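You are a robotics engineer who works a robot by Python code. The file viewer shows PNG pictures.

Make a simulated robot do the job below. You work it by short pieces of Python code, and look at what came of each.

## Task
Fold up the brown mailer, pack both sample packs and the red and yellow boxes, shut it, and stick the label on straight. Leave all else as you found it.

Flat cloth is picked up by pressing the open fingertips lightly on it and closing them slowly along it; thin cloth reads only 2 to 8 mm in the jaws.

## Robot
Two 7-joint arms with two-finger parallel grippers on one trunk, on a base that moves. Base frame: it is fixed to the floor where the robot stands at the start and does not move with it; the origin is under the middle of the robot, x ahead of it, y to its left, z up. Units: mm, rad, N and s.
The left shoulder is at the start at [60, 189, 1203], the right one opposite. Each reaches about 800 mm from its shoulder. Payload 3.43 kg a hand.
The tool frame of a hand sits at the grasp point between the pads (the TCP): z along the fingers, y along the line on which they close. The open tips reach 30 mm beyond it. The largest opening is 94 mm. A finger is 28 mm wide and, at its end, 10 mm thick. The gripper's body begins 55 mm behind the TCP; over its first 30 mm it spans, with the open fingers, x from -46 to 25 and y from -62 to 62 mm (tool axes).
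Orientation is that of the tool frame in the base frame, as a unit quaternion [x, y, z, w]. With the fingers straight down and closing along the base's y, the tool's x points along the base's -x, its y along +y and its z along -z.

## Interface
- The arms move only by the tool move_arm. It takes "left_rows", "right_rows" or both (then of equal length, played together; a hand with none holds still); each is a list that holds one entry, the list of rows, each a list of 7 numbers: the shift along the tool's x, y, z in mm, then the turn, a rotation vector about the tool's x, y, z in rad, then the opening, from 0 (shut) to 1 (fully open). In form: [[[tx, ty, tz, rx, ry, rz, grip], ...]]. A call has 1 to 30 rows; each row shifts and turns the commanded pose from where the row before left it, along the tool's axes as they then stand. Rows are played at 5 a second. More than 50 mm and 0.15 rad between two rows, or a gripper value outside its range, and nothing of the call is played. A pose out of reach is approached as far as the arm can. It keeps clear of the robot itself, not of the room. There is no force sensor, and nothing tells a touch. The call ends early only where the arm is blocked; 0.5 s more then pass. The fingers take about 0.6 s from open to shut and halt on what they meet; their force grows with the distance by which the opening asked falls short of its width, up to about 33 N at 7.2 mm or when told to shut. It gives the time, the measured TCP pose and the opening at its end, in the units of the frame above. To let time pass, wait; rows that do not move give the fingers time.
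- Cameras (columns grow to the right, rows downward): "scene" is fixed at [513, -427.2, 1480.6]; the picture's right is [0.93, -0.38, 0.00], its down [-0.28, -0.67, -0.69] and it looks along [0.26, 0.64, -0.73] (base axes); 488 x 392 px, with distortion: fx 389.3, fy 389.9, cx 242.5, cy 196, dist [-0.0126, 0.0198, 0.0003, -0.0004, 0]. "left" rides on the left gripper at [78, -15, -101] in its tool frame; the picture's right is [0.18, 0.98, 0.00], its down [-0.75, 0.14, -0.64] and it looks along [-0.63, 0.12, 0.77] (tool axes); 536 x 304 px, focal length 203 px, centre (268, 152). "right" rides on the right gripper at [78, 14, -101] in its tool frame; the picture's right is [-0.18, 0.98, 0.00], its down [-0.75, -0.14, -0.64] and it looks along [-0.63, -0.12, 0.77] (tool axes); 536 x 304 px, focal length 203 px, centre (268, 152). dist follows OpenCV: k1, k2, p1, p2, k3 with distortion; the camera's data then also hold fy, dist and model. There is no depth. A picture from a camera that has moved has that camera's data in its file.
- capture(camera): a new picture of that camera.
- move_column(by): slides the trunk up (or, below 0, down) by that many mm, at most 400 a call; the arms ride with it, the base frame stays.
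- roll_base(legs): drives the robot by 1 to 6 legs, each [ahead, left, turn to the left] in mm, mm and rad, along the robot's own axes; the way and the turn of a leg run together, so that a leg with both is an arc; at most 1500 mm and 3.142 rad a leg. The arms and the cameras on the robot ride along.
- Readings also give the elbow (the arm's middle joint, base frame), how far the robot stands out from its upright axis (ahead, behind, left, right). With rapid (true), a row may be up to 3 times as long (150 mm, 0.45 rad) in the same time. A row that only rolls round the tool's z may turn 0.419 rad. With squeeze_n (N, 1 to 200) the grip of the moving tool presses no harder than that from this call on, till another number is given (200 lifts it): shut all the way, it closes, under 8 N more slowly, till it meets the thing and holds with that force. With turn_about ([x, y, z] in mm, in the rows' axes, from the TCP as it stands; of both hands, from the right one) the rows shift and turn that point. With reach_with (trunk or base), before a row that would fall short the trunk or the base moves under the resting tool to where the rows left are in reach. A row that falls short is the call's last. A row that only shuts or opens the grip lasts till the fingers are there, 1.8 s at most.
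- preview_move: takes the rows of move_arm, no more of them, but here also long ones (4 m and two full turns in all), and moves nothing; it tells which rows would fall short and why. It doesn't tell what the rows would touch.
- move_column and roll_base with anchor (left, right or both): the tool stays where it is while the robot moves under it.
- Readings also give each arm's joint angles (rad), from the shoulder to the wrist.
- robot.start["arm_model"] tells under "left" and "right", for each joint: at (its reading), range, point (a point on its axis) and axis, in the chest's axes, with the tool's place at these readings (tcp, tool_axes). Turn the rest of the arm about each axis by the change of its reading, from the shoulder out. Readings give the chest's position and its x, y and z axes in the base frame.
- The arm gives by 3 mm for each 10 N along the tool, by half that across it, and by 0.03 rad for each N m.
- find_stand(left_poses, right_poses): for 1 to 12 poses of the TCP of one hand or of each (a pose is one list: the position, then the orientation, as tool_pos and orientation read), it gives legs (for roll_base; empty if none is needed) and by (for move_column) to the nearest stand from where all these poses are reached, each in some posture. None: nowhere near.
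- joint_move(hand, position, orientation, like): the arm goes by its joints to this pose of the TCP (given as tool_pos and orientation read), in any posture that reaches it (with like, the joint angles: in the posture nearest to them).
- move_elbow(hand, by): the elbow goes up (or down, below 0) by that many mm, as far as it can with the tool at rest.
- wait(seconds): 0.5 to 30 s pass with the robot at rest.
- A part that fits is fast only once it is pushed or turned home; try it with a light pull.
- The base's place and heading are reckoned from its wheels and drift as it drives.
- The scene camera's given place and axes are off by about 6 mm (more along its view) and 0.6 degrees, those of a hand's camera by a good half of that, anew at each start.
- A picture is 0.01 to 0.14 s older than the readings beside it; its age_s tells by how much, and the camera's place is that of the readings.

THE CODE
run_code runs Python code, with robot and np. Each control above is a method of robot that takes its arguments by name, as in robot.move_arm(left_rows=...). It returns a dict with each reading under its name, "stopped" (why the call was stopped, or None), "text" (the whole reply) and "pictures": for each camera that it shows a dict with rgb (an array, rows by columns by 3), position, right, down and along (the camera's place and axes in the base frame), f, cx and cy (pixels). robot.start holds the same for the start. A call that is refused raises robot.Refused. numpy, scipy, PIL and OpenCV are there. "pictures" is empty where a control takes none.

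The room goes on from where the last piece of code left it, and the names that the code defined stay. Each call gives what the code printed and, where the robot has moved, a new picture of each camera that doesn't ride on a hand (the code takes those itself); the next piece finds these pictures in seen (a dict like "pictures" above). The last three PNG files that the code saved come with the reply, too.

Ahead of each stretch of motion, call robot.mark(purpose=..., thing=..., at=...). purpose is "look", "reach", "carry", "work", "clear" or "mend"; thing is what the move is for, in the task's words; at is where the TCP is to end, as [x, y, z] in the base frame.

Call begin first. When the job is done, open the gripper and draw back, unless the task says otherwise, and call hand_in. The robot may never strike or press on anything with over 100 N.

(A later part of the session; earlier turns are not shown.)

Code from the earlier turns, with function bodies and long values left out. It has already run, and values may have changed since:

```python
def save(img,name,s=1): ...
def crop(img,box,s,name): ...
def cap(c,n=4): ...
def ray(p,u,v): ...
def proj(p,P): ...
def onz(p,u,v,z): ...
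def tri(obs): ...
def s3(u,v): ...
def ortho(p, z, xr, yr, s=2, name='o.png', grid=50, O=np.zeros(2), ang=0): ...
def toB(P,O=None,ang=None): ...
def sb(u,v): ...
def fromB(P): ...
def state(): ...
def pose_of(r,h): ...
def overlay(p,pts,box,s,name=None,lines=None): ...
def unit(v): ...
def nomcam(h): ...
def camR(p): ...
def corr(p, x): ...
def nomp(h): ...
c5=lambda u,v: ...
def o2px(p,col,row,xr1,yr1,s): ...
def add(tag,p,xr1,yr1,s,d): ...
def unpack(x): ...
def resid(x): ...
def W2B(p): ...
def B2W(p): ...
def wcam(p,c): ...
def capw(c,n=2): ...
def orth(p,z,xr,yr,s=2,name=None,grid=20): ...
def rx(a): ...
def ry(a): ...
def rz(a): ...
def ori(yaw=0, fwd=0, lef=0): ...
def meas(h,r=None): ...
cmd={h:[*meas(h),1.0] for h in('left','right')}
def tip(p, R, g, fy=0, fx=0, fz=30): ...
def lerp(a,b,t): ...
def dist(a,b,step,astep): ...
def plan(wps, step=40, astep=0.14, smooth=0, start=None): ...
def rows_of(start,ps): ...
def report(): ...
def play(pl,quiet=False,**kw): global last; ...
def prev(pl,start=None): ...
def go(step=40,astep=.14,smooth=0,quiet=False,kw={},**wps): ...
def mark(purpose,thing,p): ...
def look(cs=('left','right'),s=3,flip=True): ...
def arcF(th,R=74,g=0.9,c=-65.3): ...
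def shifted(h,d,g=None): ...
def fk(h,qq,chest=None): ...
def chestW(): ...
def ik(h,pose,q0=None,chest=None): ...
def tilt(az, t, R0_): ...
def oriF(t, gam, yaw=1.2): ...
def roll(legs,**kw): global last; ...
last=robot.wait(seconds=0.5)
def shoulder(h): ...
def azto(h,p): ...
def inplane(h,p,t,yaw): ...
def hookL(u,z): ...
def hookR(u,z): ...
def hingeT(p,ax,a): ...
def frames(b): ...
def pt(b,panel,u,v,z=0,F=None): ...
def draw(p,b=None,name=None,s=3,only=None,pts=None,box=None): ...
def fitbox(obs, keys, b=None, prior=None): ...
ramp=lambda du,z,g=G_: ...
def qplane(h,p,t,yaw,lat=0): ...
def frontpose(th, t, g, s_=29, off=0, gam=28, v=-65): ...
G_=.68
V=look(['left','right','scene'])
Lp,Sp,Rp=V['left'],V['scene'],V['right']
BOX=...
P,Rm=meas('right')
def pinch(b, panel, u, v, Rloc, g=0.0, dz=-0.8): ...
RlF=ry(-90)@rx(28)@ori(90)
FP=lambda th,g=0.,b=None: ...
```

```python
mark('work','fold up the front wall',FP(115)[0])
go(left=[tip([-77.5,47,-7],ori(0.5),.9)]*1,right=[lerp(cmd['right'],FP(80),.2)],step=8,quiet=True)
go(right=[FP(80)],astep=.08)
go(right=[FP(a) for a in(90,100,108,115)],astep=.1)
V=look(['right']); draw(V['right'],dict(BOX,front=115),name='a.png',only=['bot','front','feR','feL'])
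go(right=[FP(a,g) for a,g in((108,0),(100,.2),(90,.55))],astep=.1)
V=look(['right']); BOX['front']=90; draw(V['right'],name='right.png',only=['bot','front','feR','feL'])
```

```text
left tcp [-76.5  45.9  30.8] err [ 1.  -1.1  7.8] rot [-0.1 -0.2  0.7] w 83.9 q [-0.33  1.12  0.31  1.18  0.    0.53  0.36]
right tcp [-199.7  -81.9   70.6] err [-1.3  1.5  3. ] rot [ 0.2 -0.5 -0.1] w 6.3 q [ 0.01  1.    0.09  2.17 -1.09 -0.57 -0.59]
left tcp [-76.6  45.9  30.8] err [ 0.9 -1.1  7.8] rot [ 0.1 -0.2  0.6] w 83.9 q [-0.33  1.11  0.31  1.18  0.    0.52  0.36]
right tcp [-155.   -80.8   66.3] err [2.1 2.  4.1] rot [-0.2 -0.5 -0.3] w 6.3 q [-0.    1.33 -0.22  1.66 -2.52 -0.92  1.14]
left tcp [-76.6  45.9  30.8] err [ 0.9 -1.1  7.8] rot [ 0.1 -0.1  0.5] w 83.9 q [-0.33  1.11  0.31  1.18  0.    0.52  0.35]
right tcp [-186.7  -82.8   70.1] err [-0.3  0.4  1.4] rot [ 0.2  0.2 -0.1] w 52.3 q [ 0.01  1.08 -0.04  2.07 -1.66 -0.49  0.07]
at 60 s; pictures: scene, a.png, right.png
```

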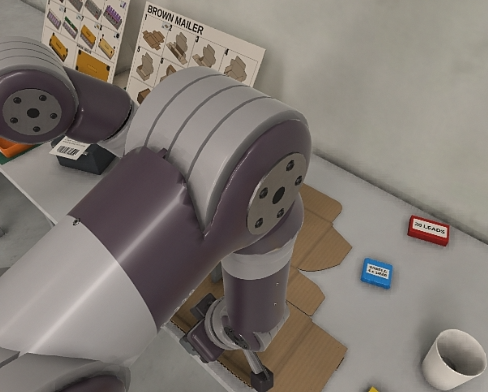

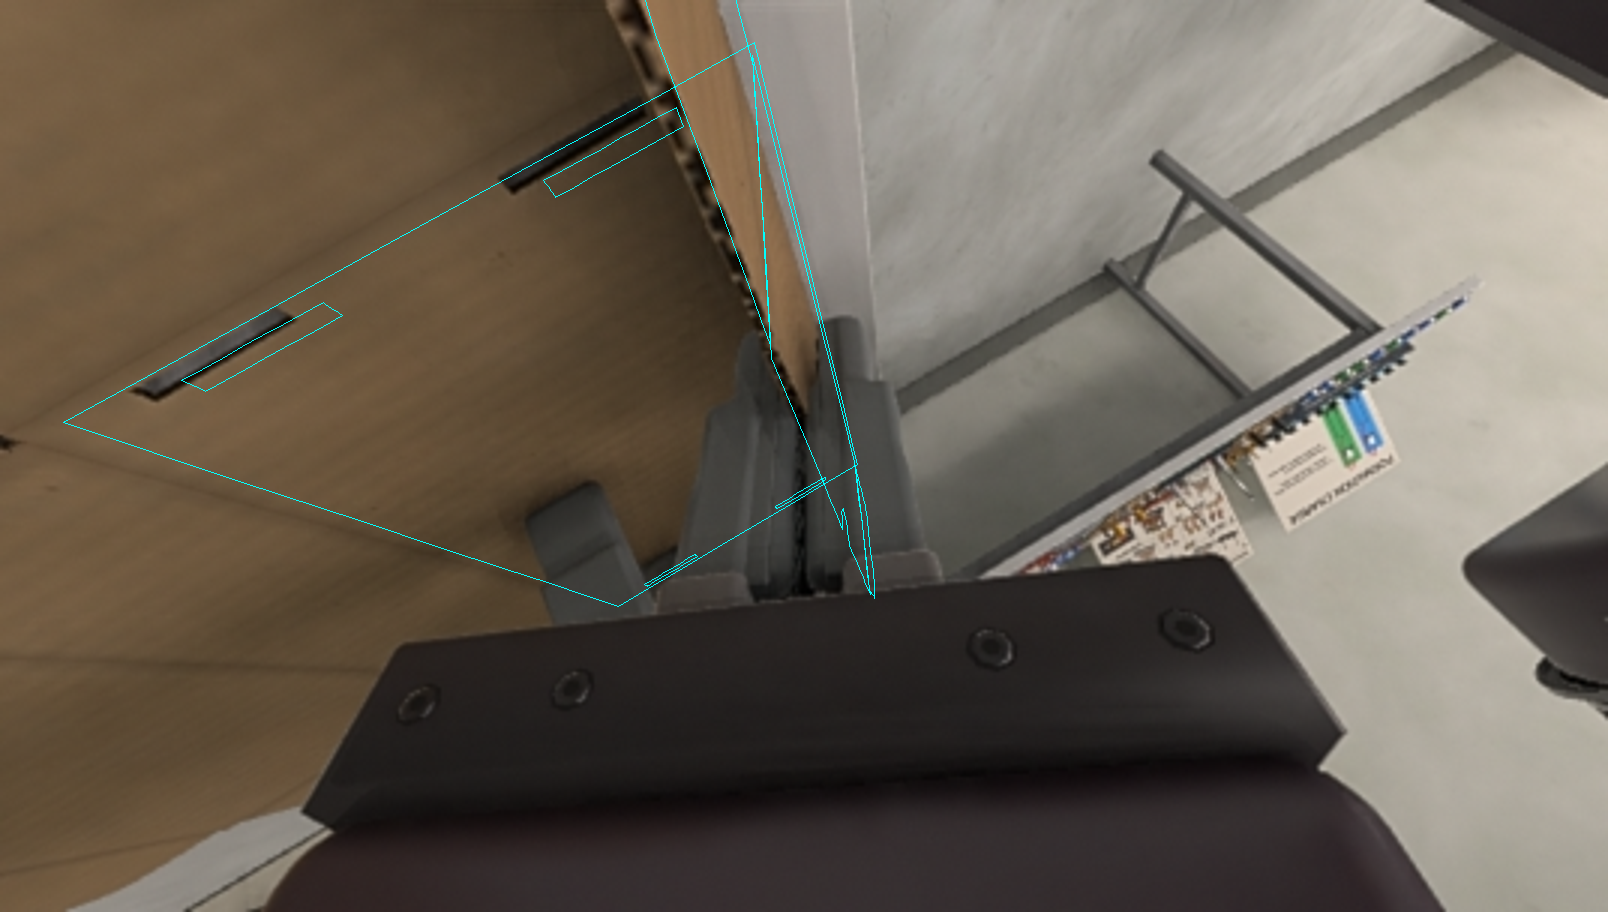

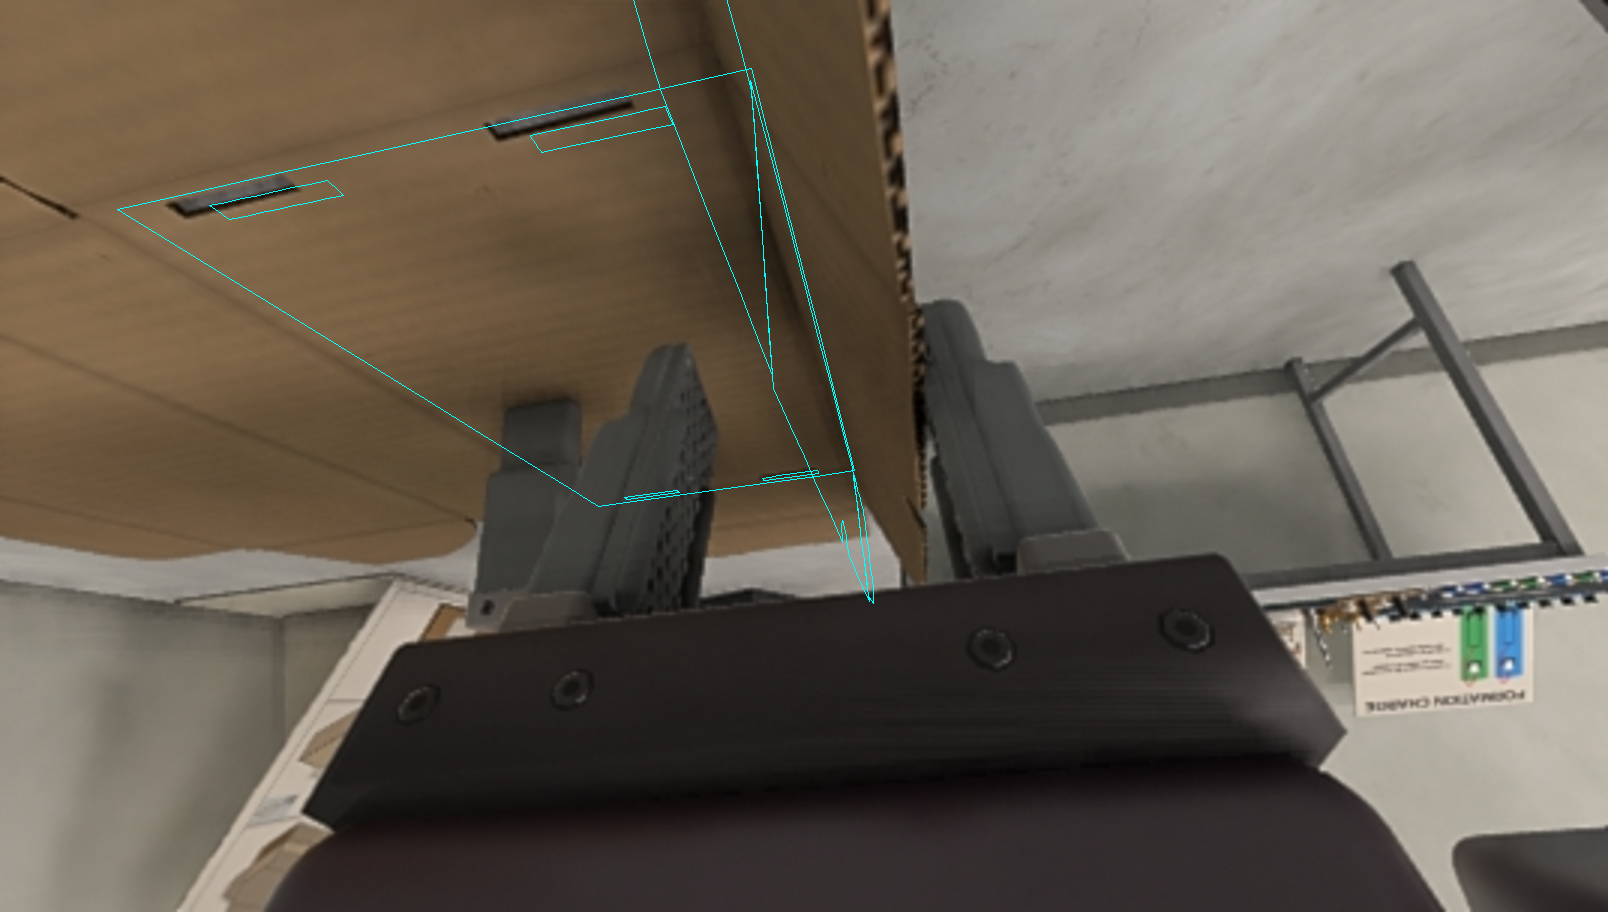

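```python
VA=dict(V)
mark('work','let the front wall settle',FP(75)[0])
go(right=[FP(75,1.0)],astep=.07)
V=look(['right','left']); draw(V['right'],name='a.png',only=['bot','front','feR','feL']); draw(V['left'],name='left.png')
```

```text
left tcp [-76.6  45.9  30.8] err [ 0.9 -1.1  7.8] rot [ 0.1 -0.1  0.5] w 83.9 q [-0.33  1.11  0.31  1.18  0.    0.52  0.35]
right tcp [-205.   -82.6   66.3] err [-0.6  0.9 -0. ] rot [-0.   0.  -0.1] w 94.2 q [ 0.01  1.    0.15  2.2  -0.89 -0.66 -0.83]
at 61 s; pictures: scene, right.png, a.png, left.png
```

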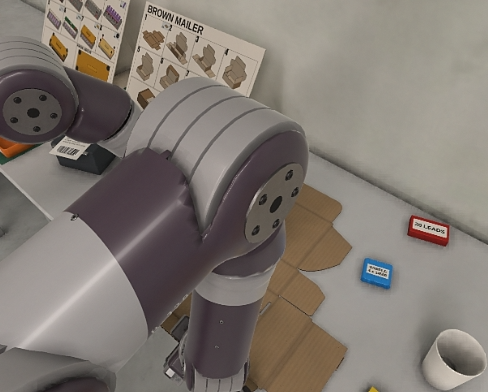

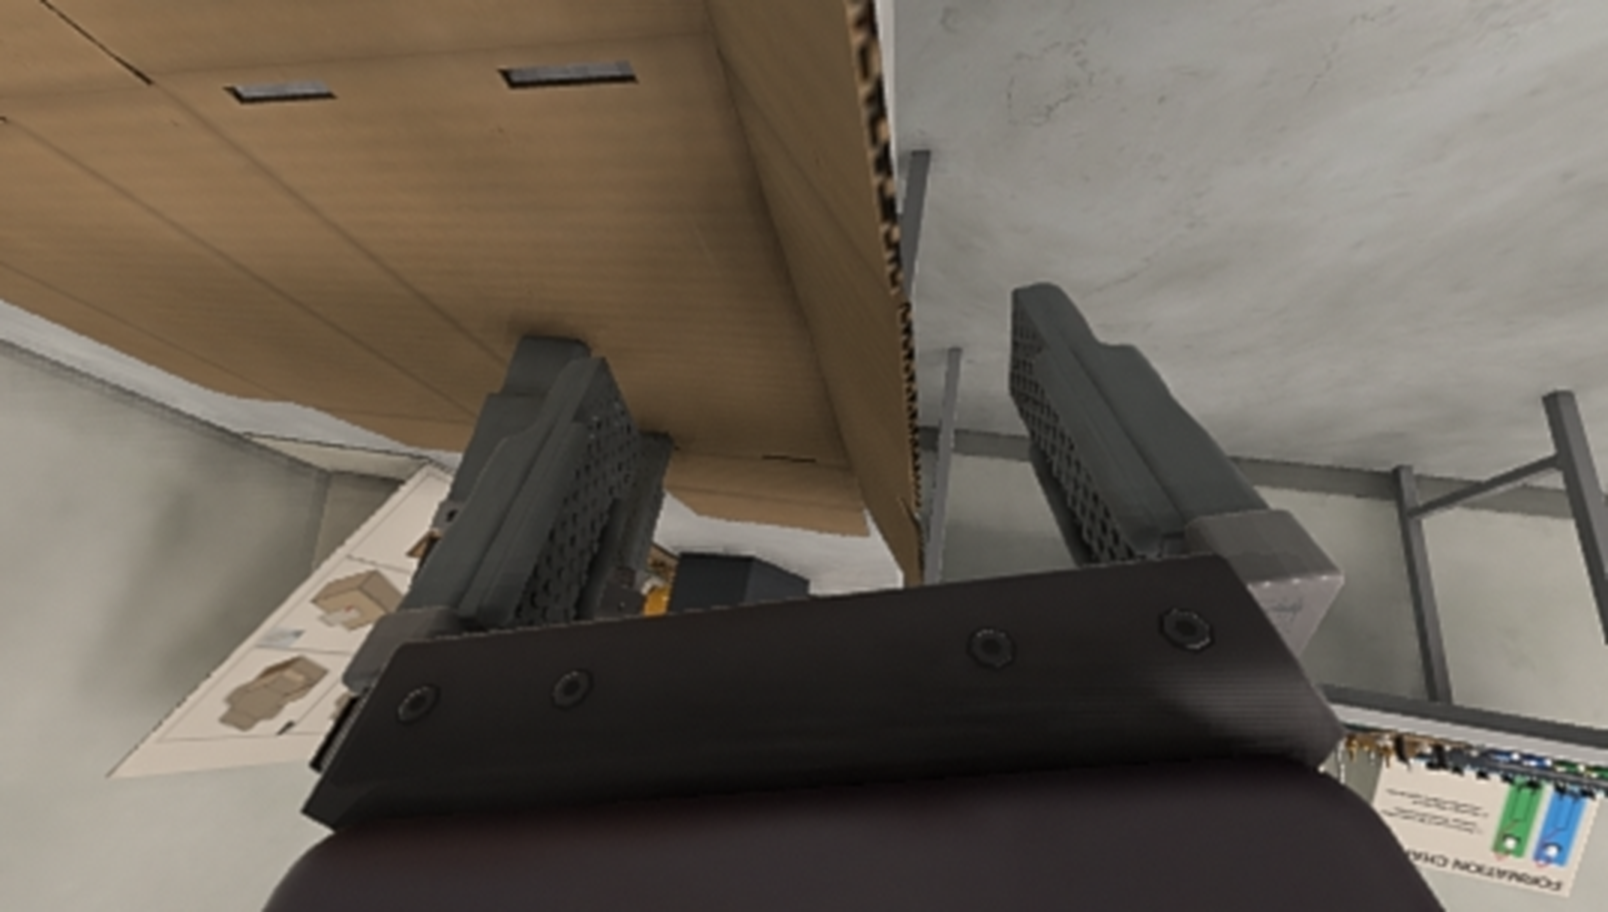

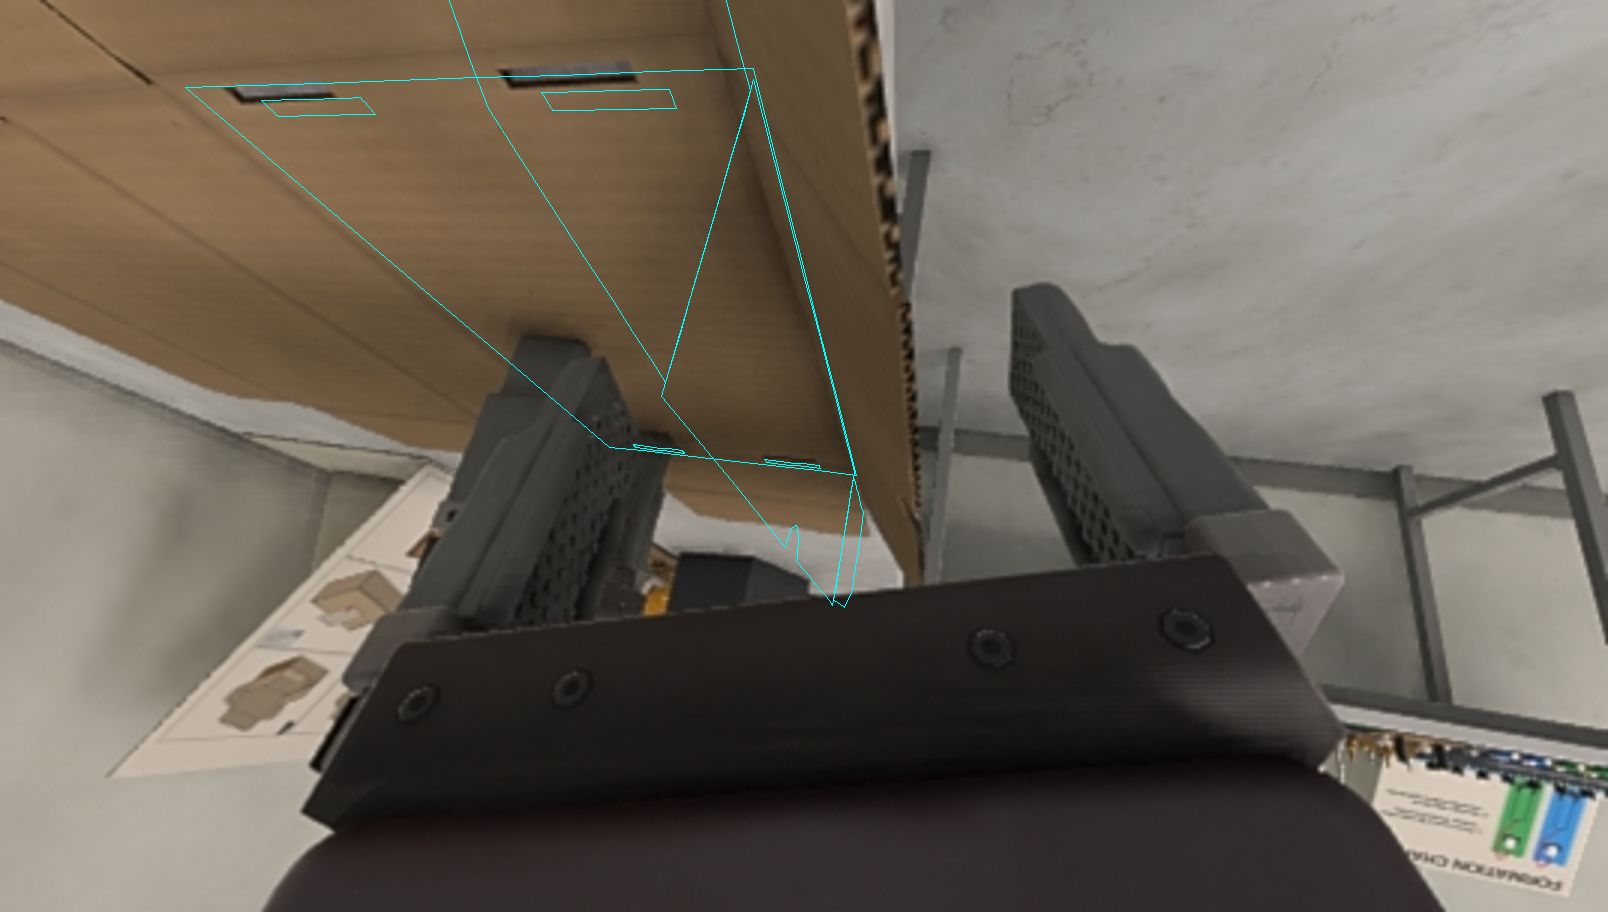

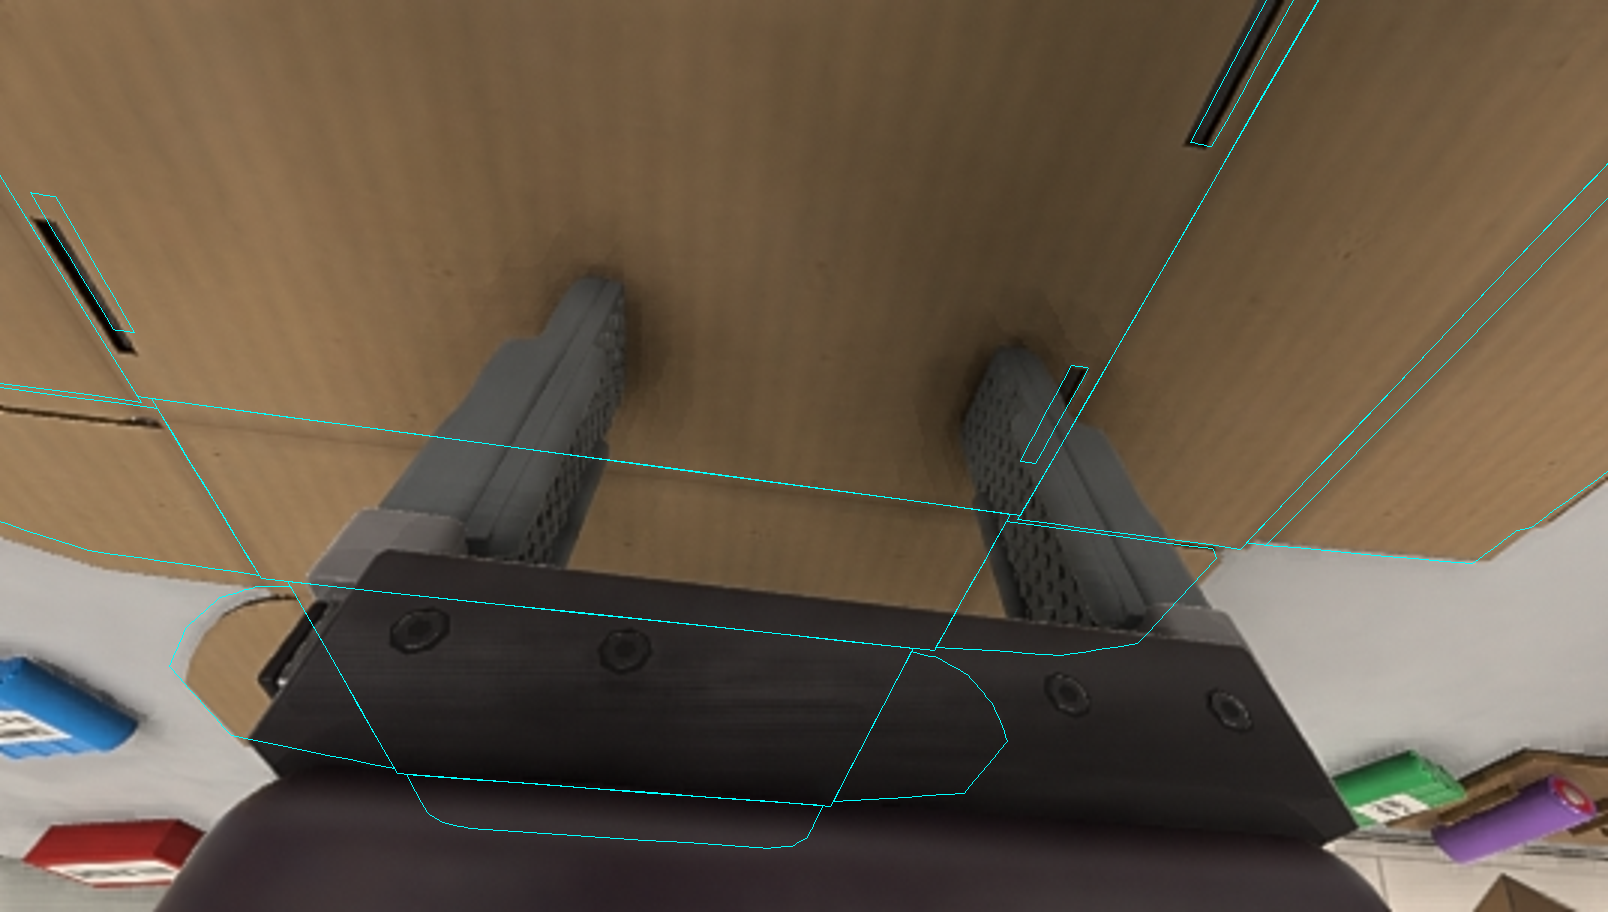

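```python
Lp,Rp=V['left'],V['right']
obsL=[(Lp,'bot',25,-111.75,43,218),(Lp,'bot',56,-111.75,127,352),(Lp,'bot',-25,111.75,1196,147),(Lp,'bot',25,111.75,1076,369),(Lp,'bot',75.8,-115,161,424)]
obsR=[(Rp,'bot',56,-114,222,88),(Rp,'bot',56,-109.5,240,104),(Rp,'bot',25,-109.5,337,98),(Rp,'bot',-25,-114,498,69),(Rp,'bot',-25,-109.5,508,89),(Rp,'bot',-56,-109.5,638,82),(Rp,'bot',-56,-114,631,61),(Rp,'bot',-25,111.75,764,457),(Rp,'bot',-56,111.75,815,461),(Rp,'inL',-70.6,268.5,868,535),(Rp,'front',-149,-115,905,306)]
B1=fitbox(obsL,['u','v','yaw','z']); B1=fitbox(obsL,['u','v','yaw'])
B2=fitbox(obsR,['u','v','yaw','front'],dict(BOX,front=60)); B2=fitbox(obsR,['u','v','yaw','z','front'],dict(BOX,front=60))
draw(Rp,B2,name='a.png',only=['bot','front','feR','feL'])
```

```text
{'u': -109.2, 'v': -1.5, 'yaw': 2.1, 'z': 1.7} res px [ 0.7  1.2  0.3  0.4 -0.3 -0.4  0.7  0.5 -1.6 -1.9]
{'u': -109.1, 'v': -1.9, 'yaw': 2.0} res px [ 2.5  0.1  1.6 -0.9 -2.6 -0.7 -0.8 -0.5 -0.5 -3.3]
{'u': -107.4, 'v': -5.3, 'yaw': 2.1, 'front': 52.5} res px [ 0.6 -0.5  0.8 -0.5  0.1 -0.2  0.5  0.   1.4 -0.3 -0.5 -0.2 -1.3  0.  -1.3 -0.  -0.2  0.5 -0.1  1.3 -0.3 -0.5]
{'u': -107.9, 'v': -5.7, 'yaw': 2.2, 'z': 0.6, 'front': 52.6} res px [ 0.3 -0.4  0.5 -0.3 -0.2 -0.   0.3  0.   1.3 -0.2 -0.4 -0.2 -1.3 -0.  -1.   0.2  0.1  0.7  0.2  1.5  0.1  0.1]
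at 61 s; pictures: a.png
```

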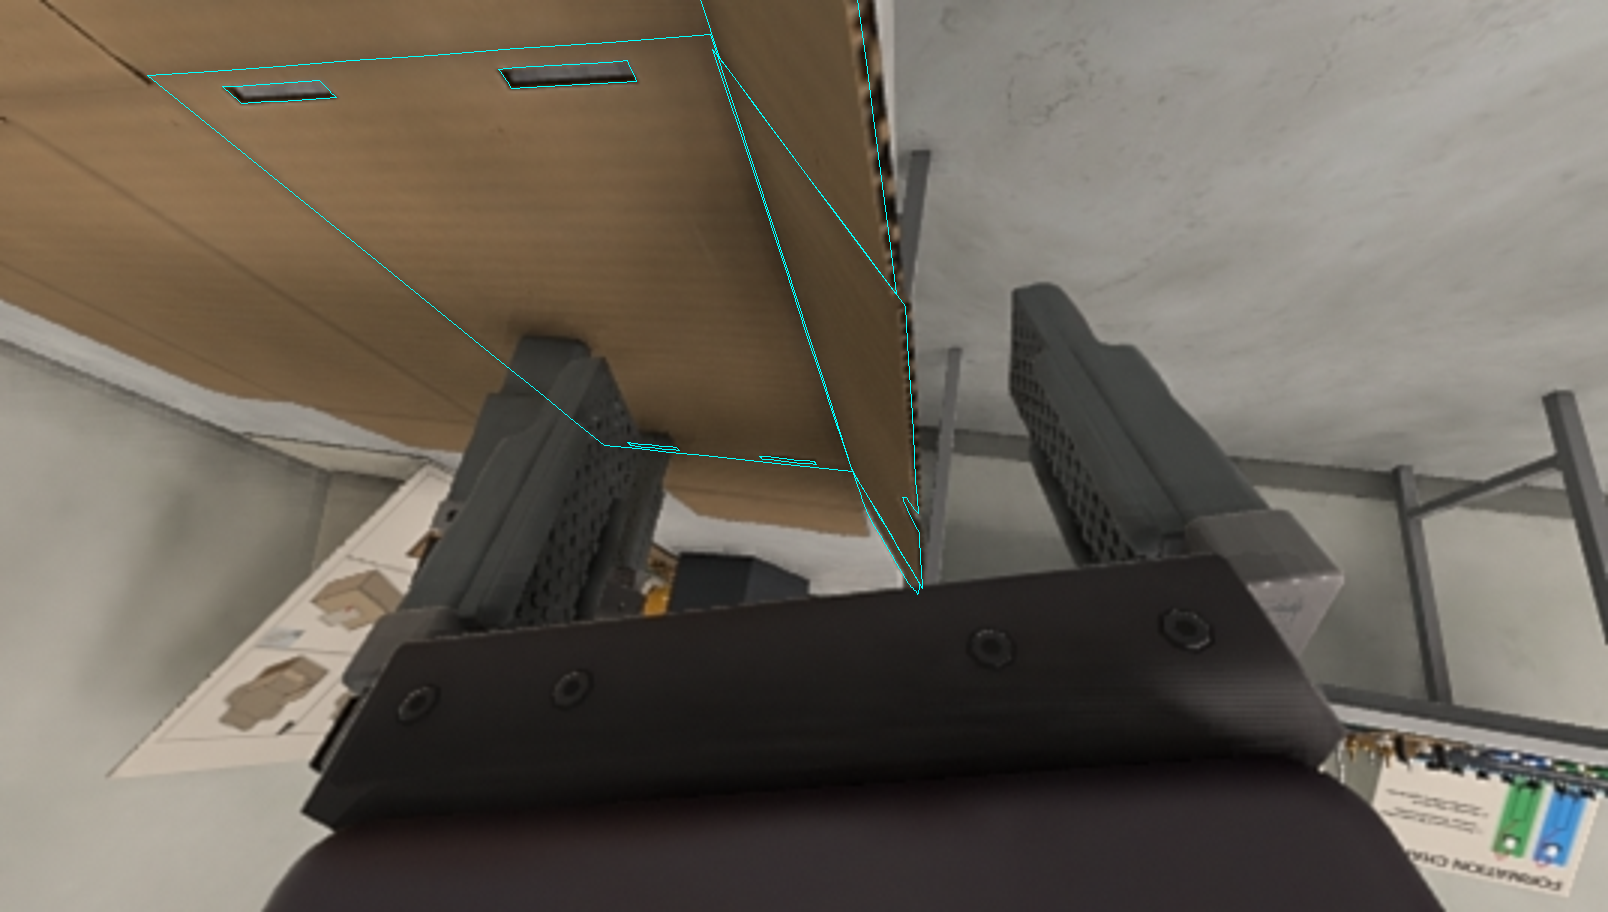

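```python
BOX.update(u=-108.5,v=-2.5,yaw=2.1,z=0,front=52.6)
def pushF(th,g=.6,r=52,t=10,v=-58):
    P=pt(dict(BOX,front=th),'front',-75.8-r,v,-1.6)
    return tip(P,oriF(t,28,BOX['yaw']),g,fy=g*47+2,fx=14)
mark('work','crease the front wall',pushF(150)[0])
HLp=tip([-77,47,-10],ori(0.6),.9)
ws=[pushF(a) for a in(80,90,100,110,120,130,140,150)]
pl=plan({'right':ws,'left':[HLp]*len(ws)},11); r=prev(pl)
play(pl)
V=look(['right']); draw(V['right'],dict(BOX,front=150),name='a.png',only=['bot','front','feR','feL']); VA=dict(V)
go(right=[pushF(a) for a in(140,120,100,80)]+[pushF(60,.7,r=54)],step=18)
V=look(['right']); draw(V['right'],dict(BOX,front=90),name='b.png',only=['bot','front','feR','feL'])
```

```text
11 rows: every row is in reach
left tcp [-76.6  45.9  30.8] err [ 0.4 -1.1 10.8] rot [ 0.  -0.4  0.2] w 83.9 q [-0.33  1.12  0.31  1.18 -0.    0.53  0.36]
right tcp [-119.   -61.5   68.6] err [-5.5  1.   4.9] rot [-0.   0.8 -0. ] w 57.1 q [-0.05  1.15 -0.09  1.91 -1.6  -0.49  0.04]
left tcp [-76.5  45.9  30.7] err [ 0.5 -1.1 10.7] rot [-0.1  0.   0.2] w 83.9 q [-0.33  1.12  0.31  1.18  0.    0.53  0.35]
right tcp [-182.1  -64.5   83.8] err [-0.9  0.4 -0.4] rot [ 0.  -0.1 -0.1] w 65.3 q [-0.05  0.98  0.06  2.14 -1.19 -0.52 -0.42]
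at 67 s; pictures: scene, a.png, right.png, b.png
```

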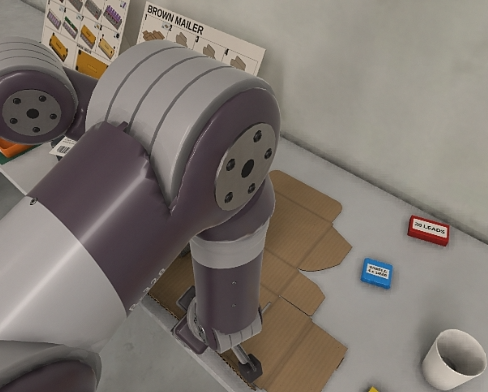

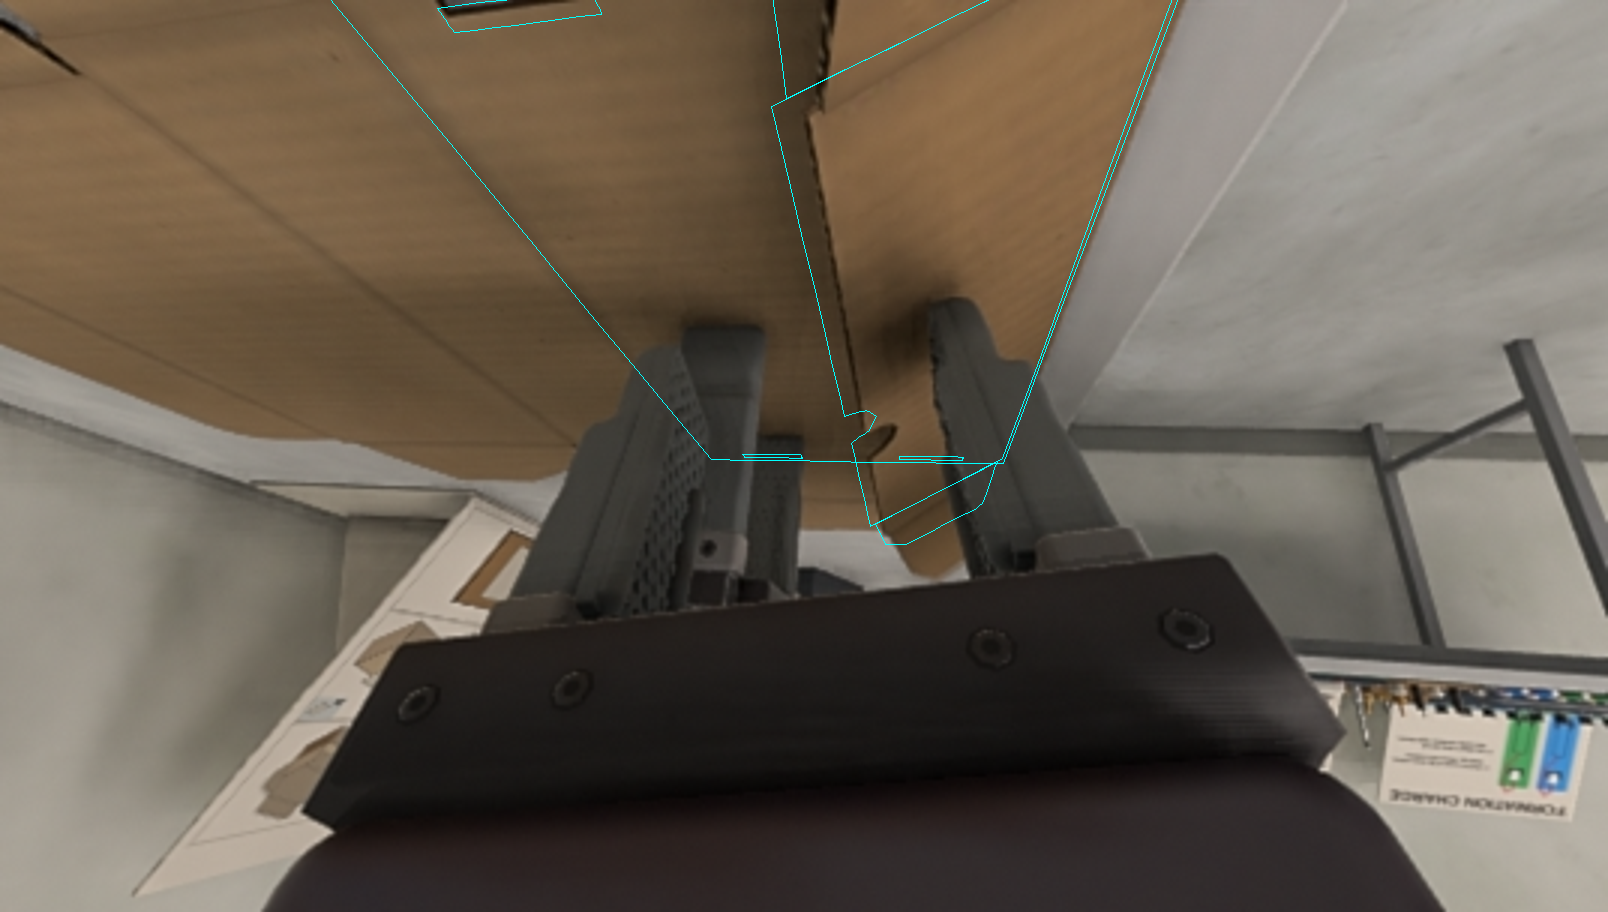

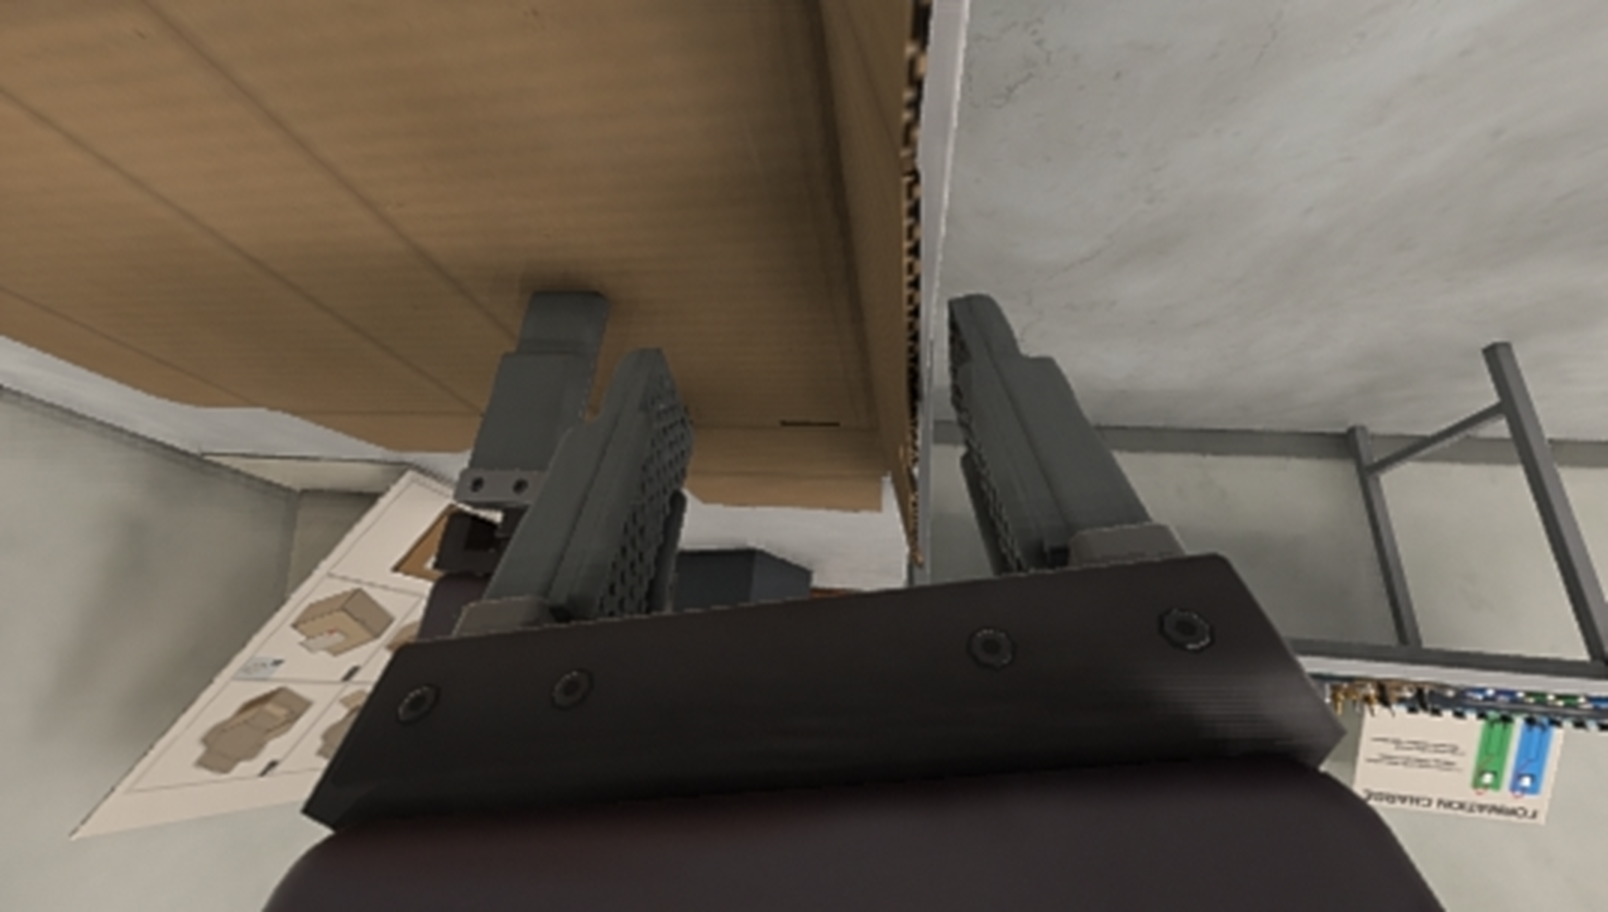

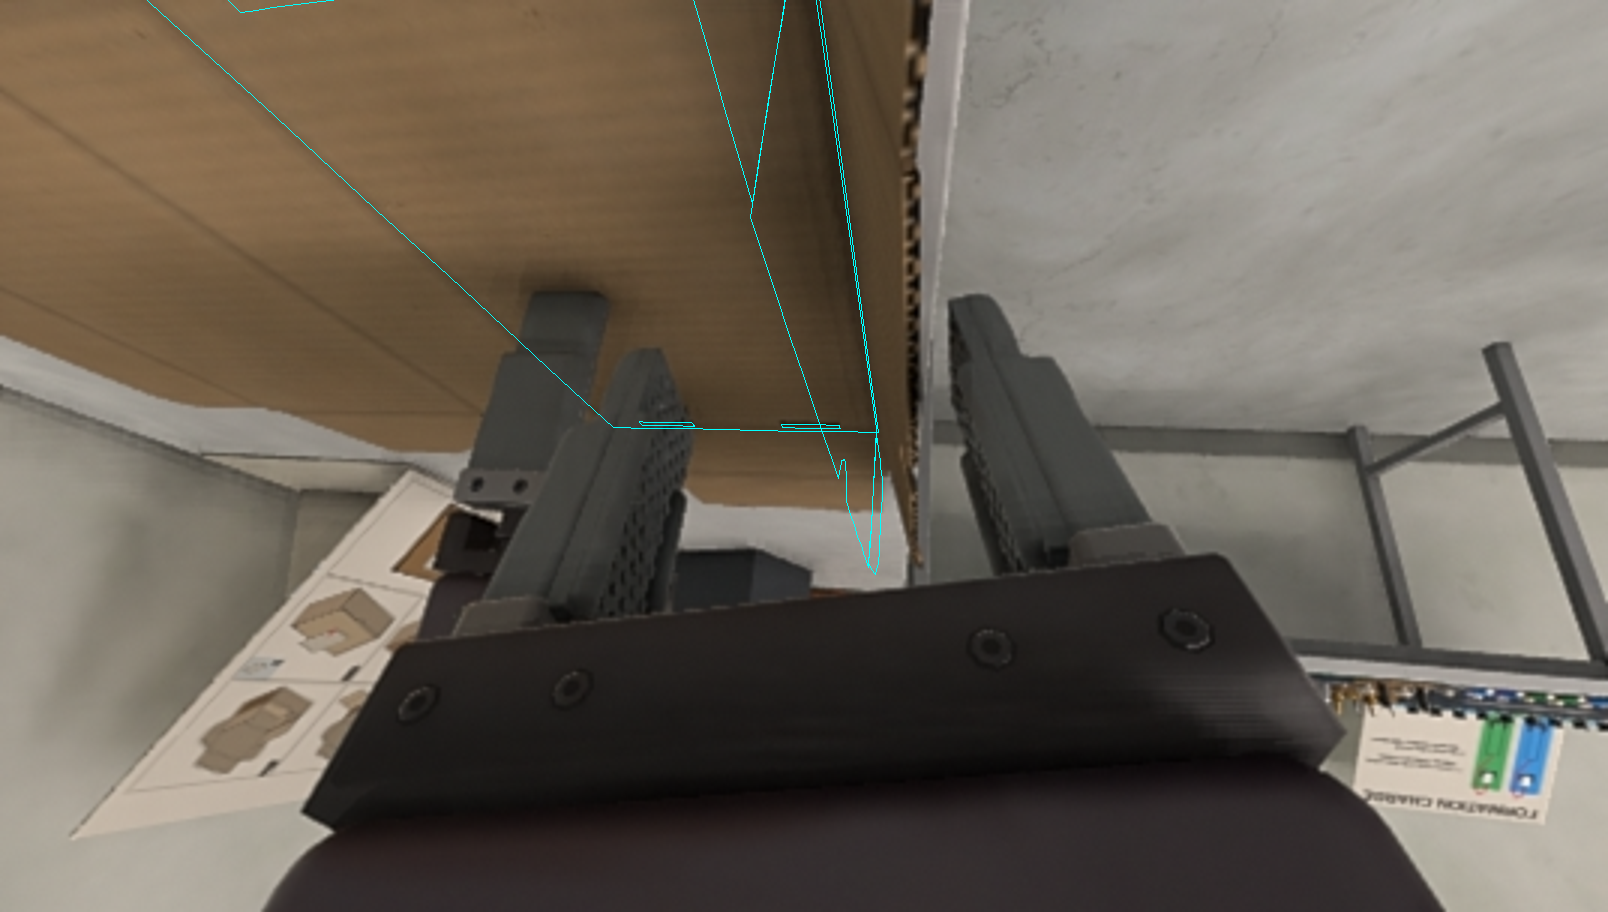

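```python
Ra,Rb_=VA['right'],V['right']
Ba=fitbox([(Ra,'front',-149,-115,810,113),(Ra,'front',-149,115,880,533),(Ra,'front',-138.8,0,893,428),(Ra,'bot',75.8,-115,79,74),(Ra,'bot',-25,-109.5,447,17)],['u','v','front'],dict(BOX,front=140))
draw(Ra,Ba,name='a.png',only=['bot','front','feR','feL'])
for a in (66,):
    Bb=fitbox([(Rb_,'front',-149,-115,908,176),(Rb_,'front',-149,115,921,562),(Rb_,'bot',-25,111.75,781,423),(Rb_,'bot',-56,111.75,839,424),(Rb_,'inL',-70.6,268.5,881,511)],['front'],dict(Ba,front=a))
draw(Rb_,Bb,name='b.png',only=['bot','front','feR','feL'])
```

```text
{'u': -7.0, 'v': 6.7, 'front': 39.8} res px [ 27.9  25.2   9.1   6.9  -4.4   8.  -30.    5.8 -20.8  17.7]
{'front': 15.3} res px [-91.3 -51.7 -34.6 -31.8 -56.7   1.3 -59.2   1.3 -42.4  -0.2]
at 67 s; pictures: a.png, b.png
```

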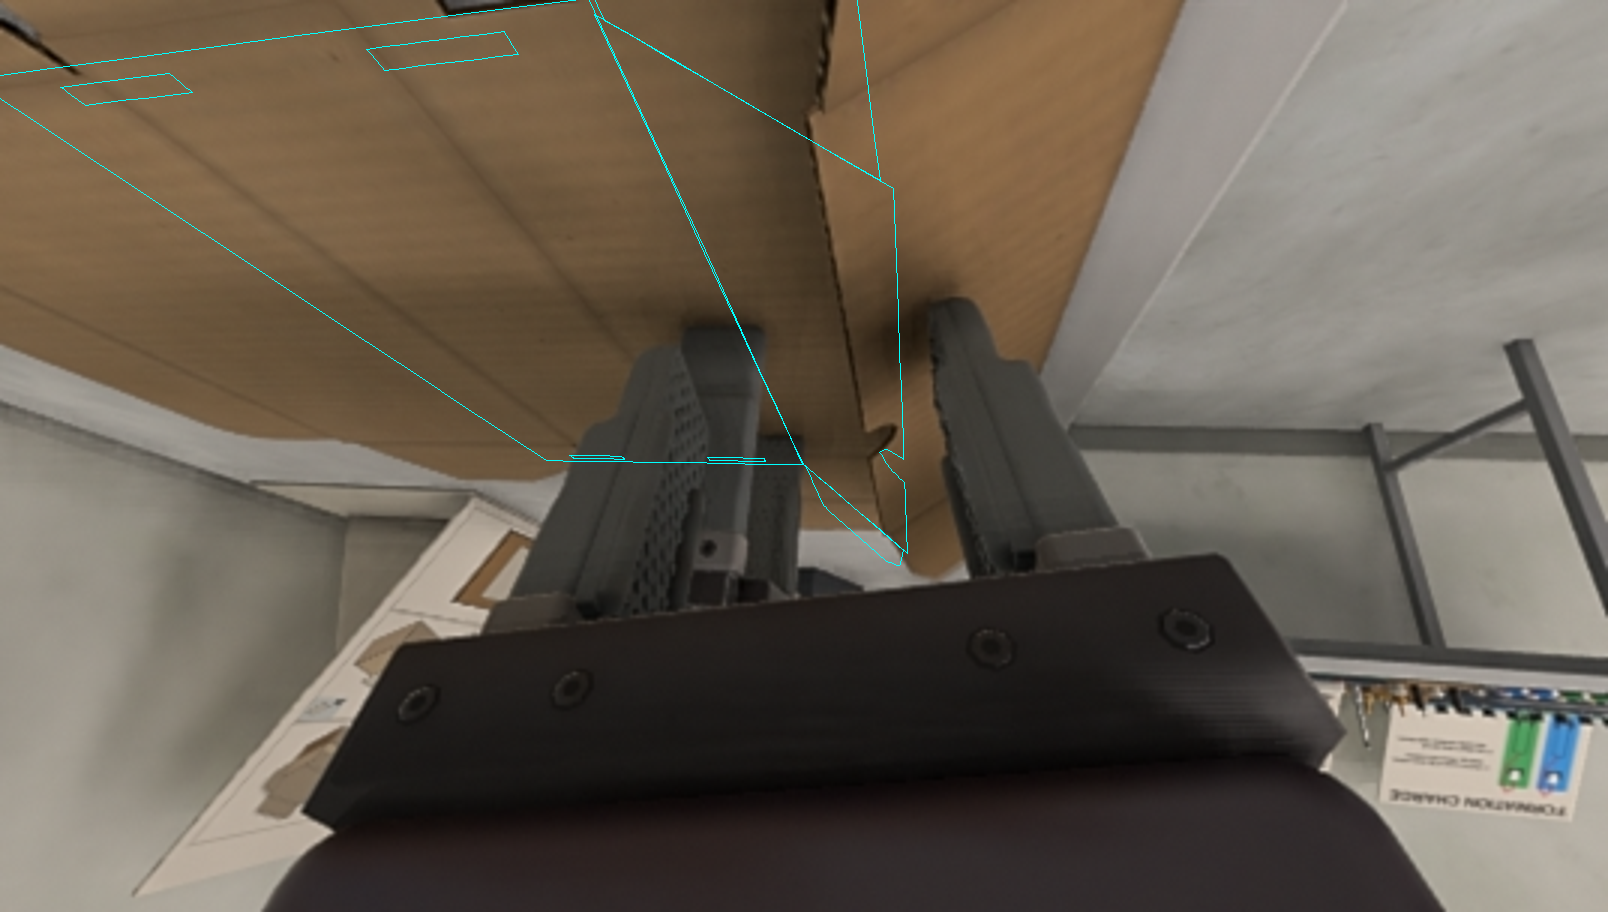

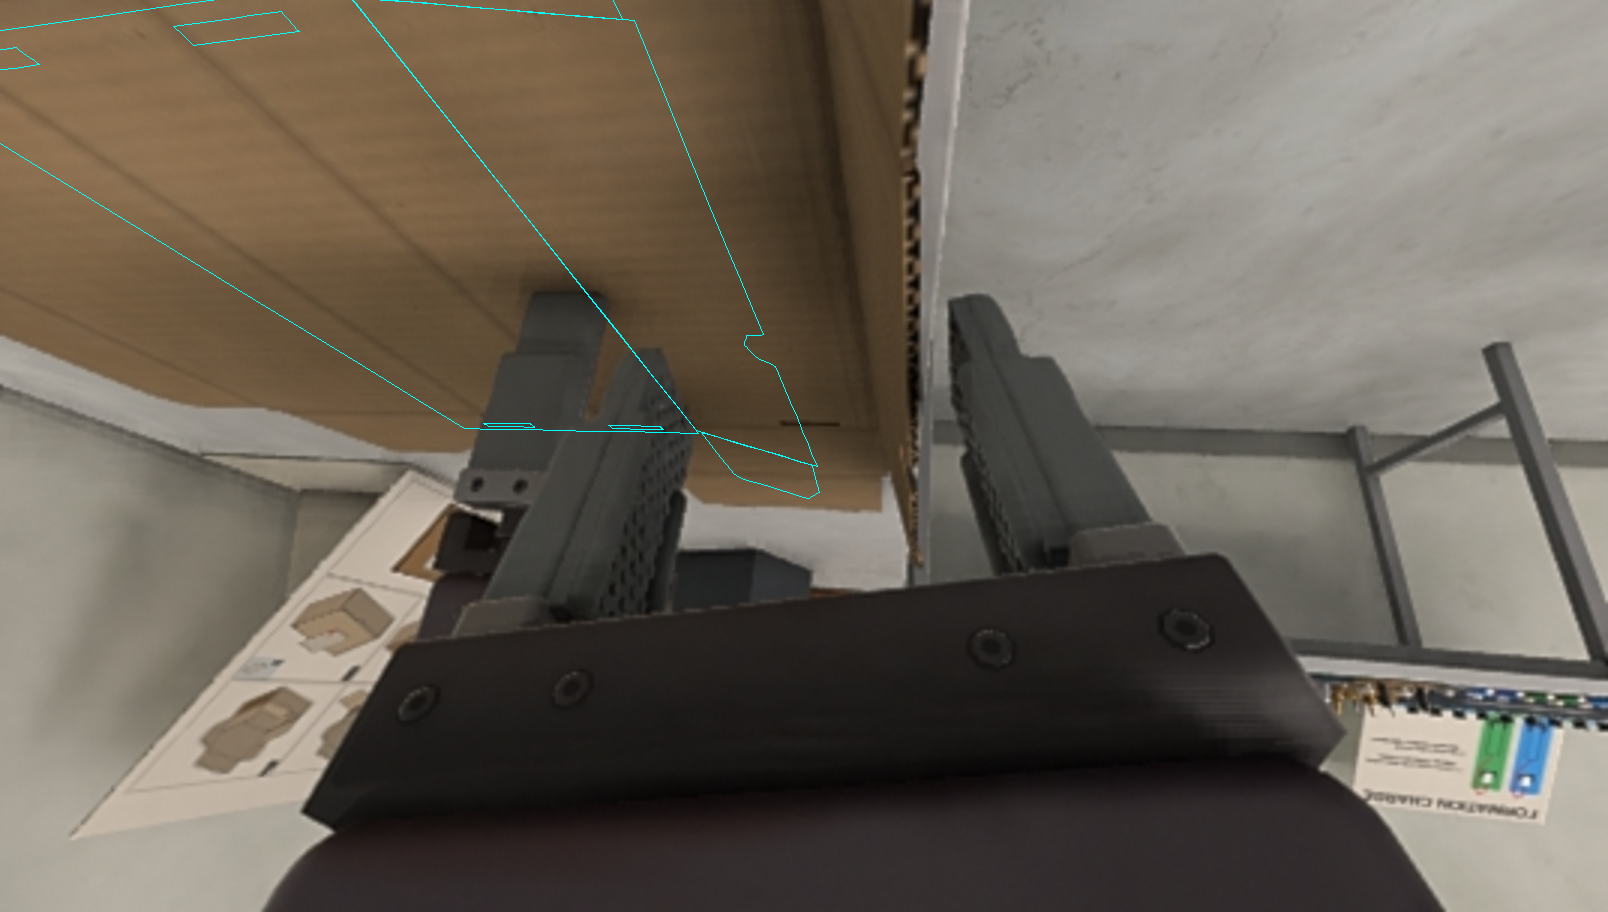

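```python
Ba=fitbox([(Ra,'front',-149,-115,810,113),(Ra,'front',-149,115,880,533),(Ra,'front',-138.8,0,893,428),(Ra,'bot',75.8,-115,79,74),(Ra,'bot',56,-109.5,447,17)],['u','v','front'],dict(BOX,front=140))
draw(Ra,Ba,name='a.png',only=['bot','front','feR','feL','outL','inL'])
Bb=fitbox([(Rb_,'front',-149,-115,908,176),(Rb_,'front',-149,115,921,562),(Rb_,'bot',-25,111.75,781,423),(Rb_,'bot',-56,111.75,839,424),(Rb_,'inL',-70.6,268.5,881,511)],['front'],dict(Ba,front=66))
draw(Rb_,Bb,name='b.png',only=['bot','front','feR','feL'])
```

```text
{'u': -95.1, 'v': -11.3, 'front': 128.9} res px [-12.8  15.2  -1.   10.6  -4.8   9.7  53.4 -34.3 -29.9  -9. ]
{'front': 64.8} res px [ -7.9 -22.   -4.6  -3.4  -9.   -1.6  -8.9  -1.6  -5.6  -0.4]
at 67 s; pictures: a.png, b.png
```

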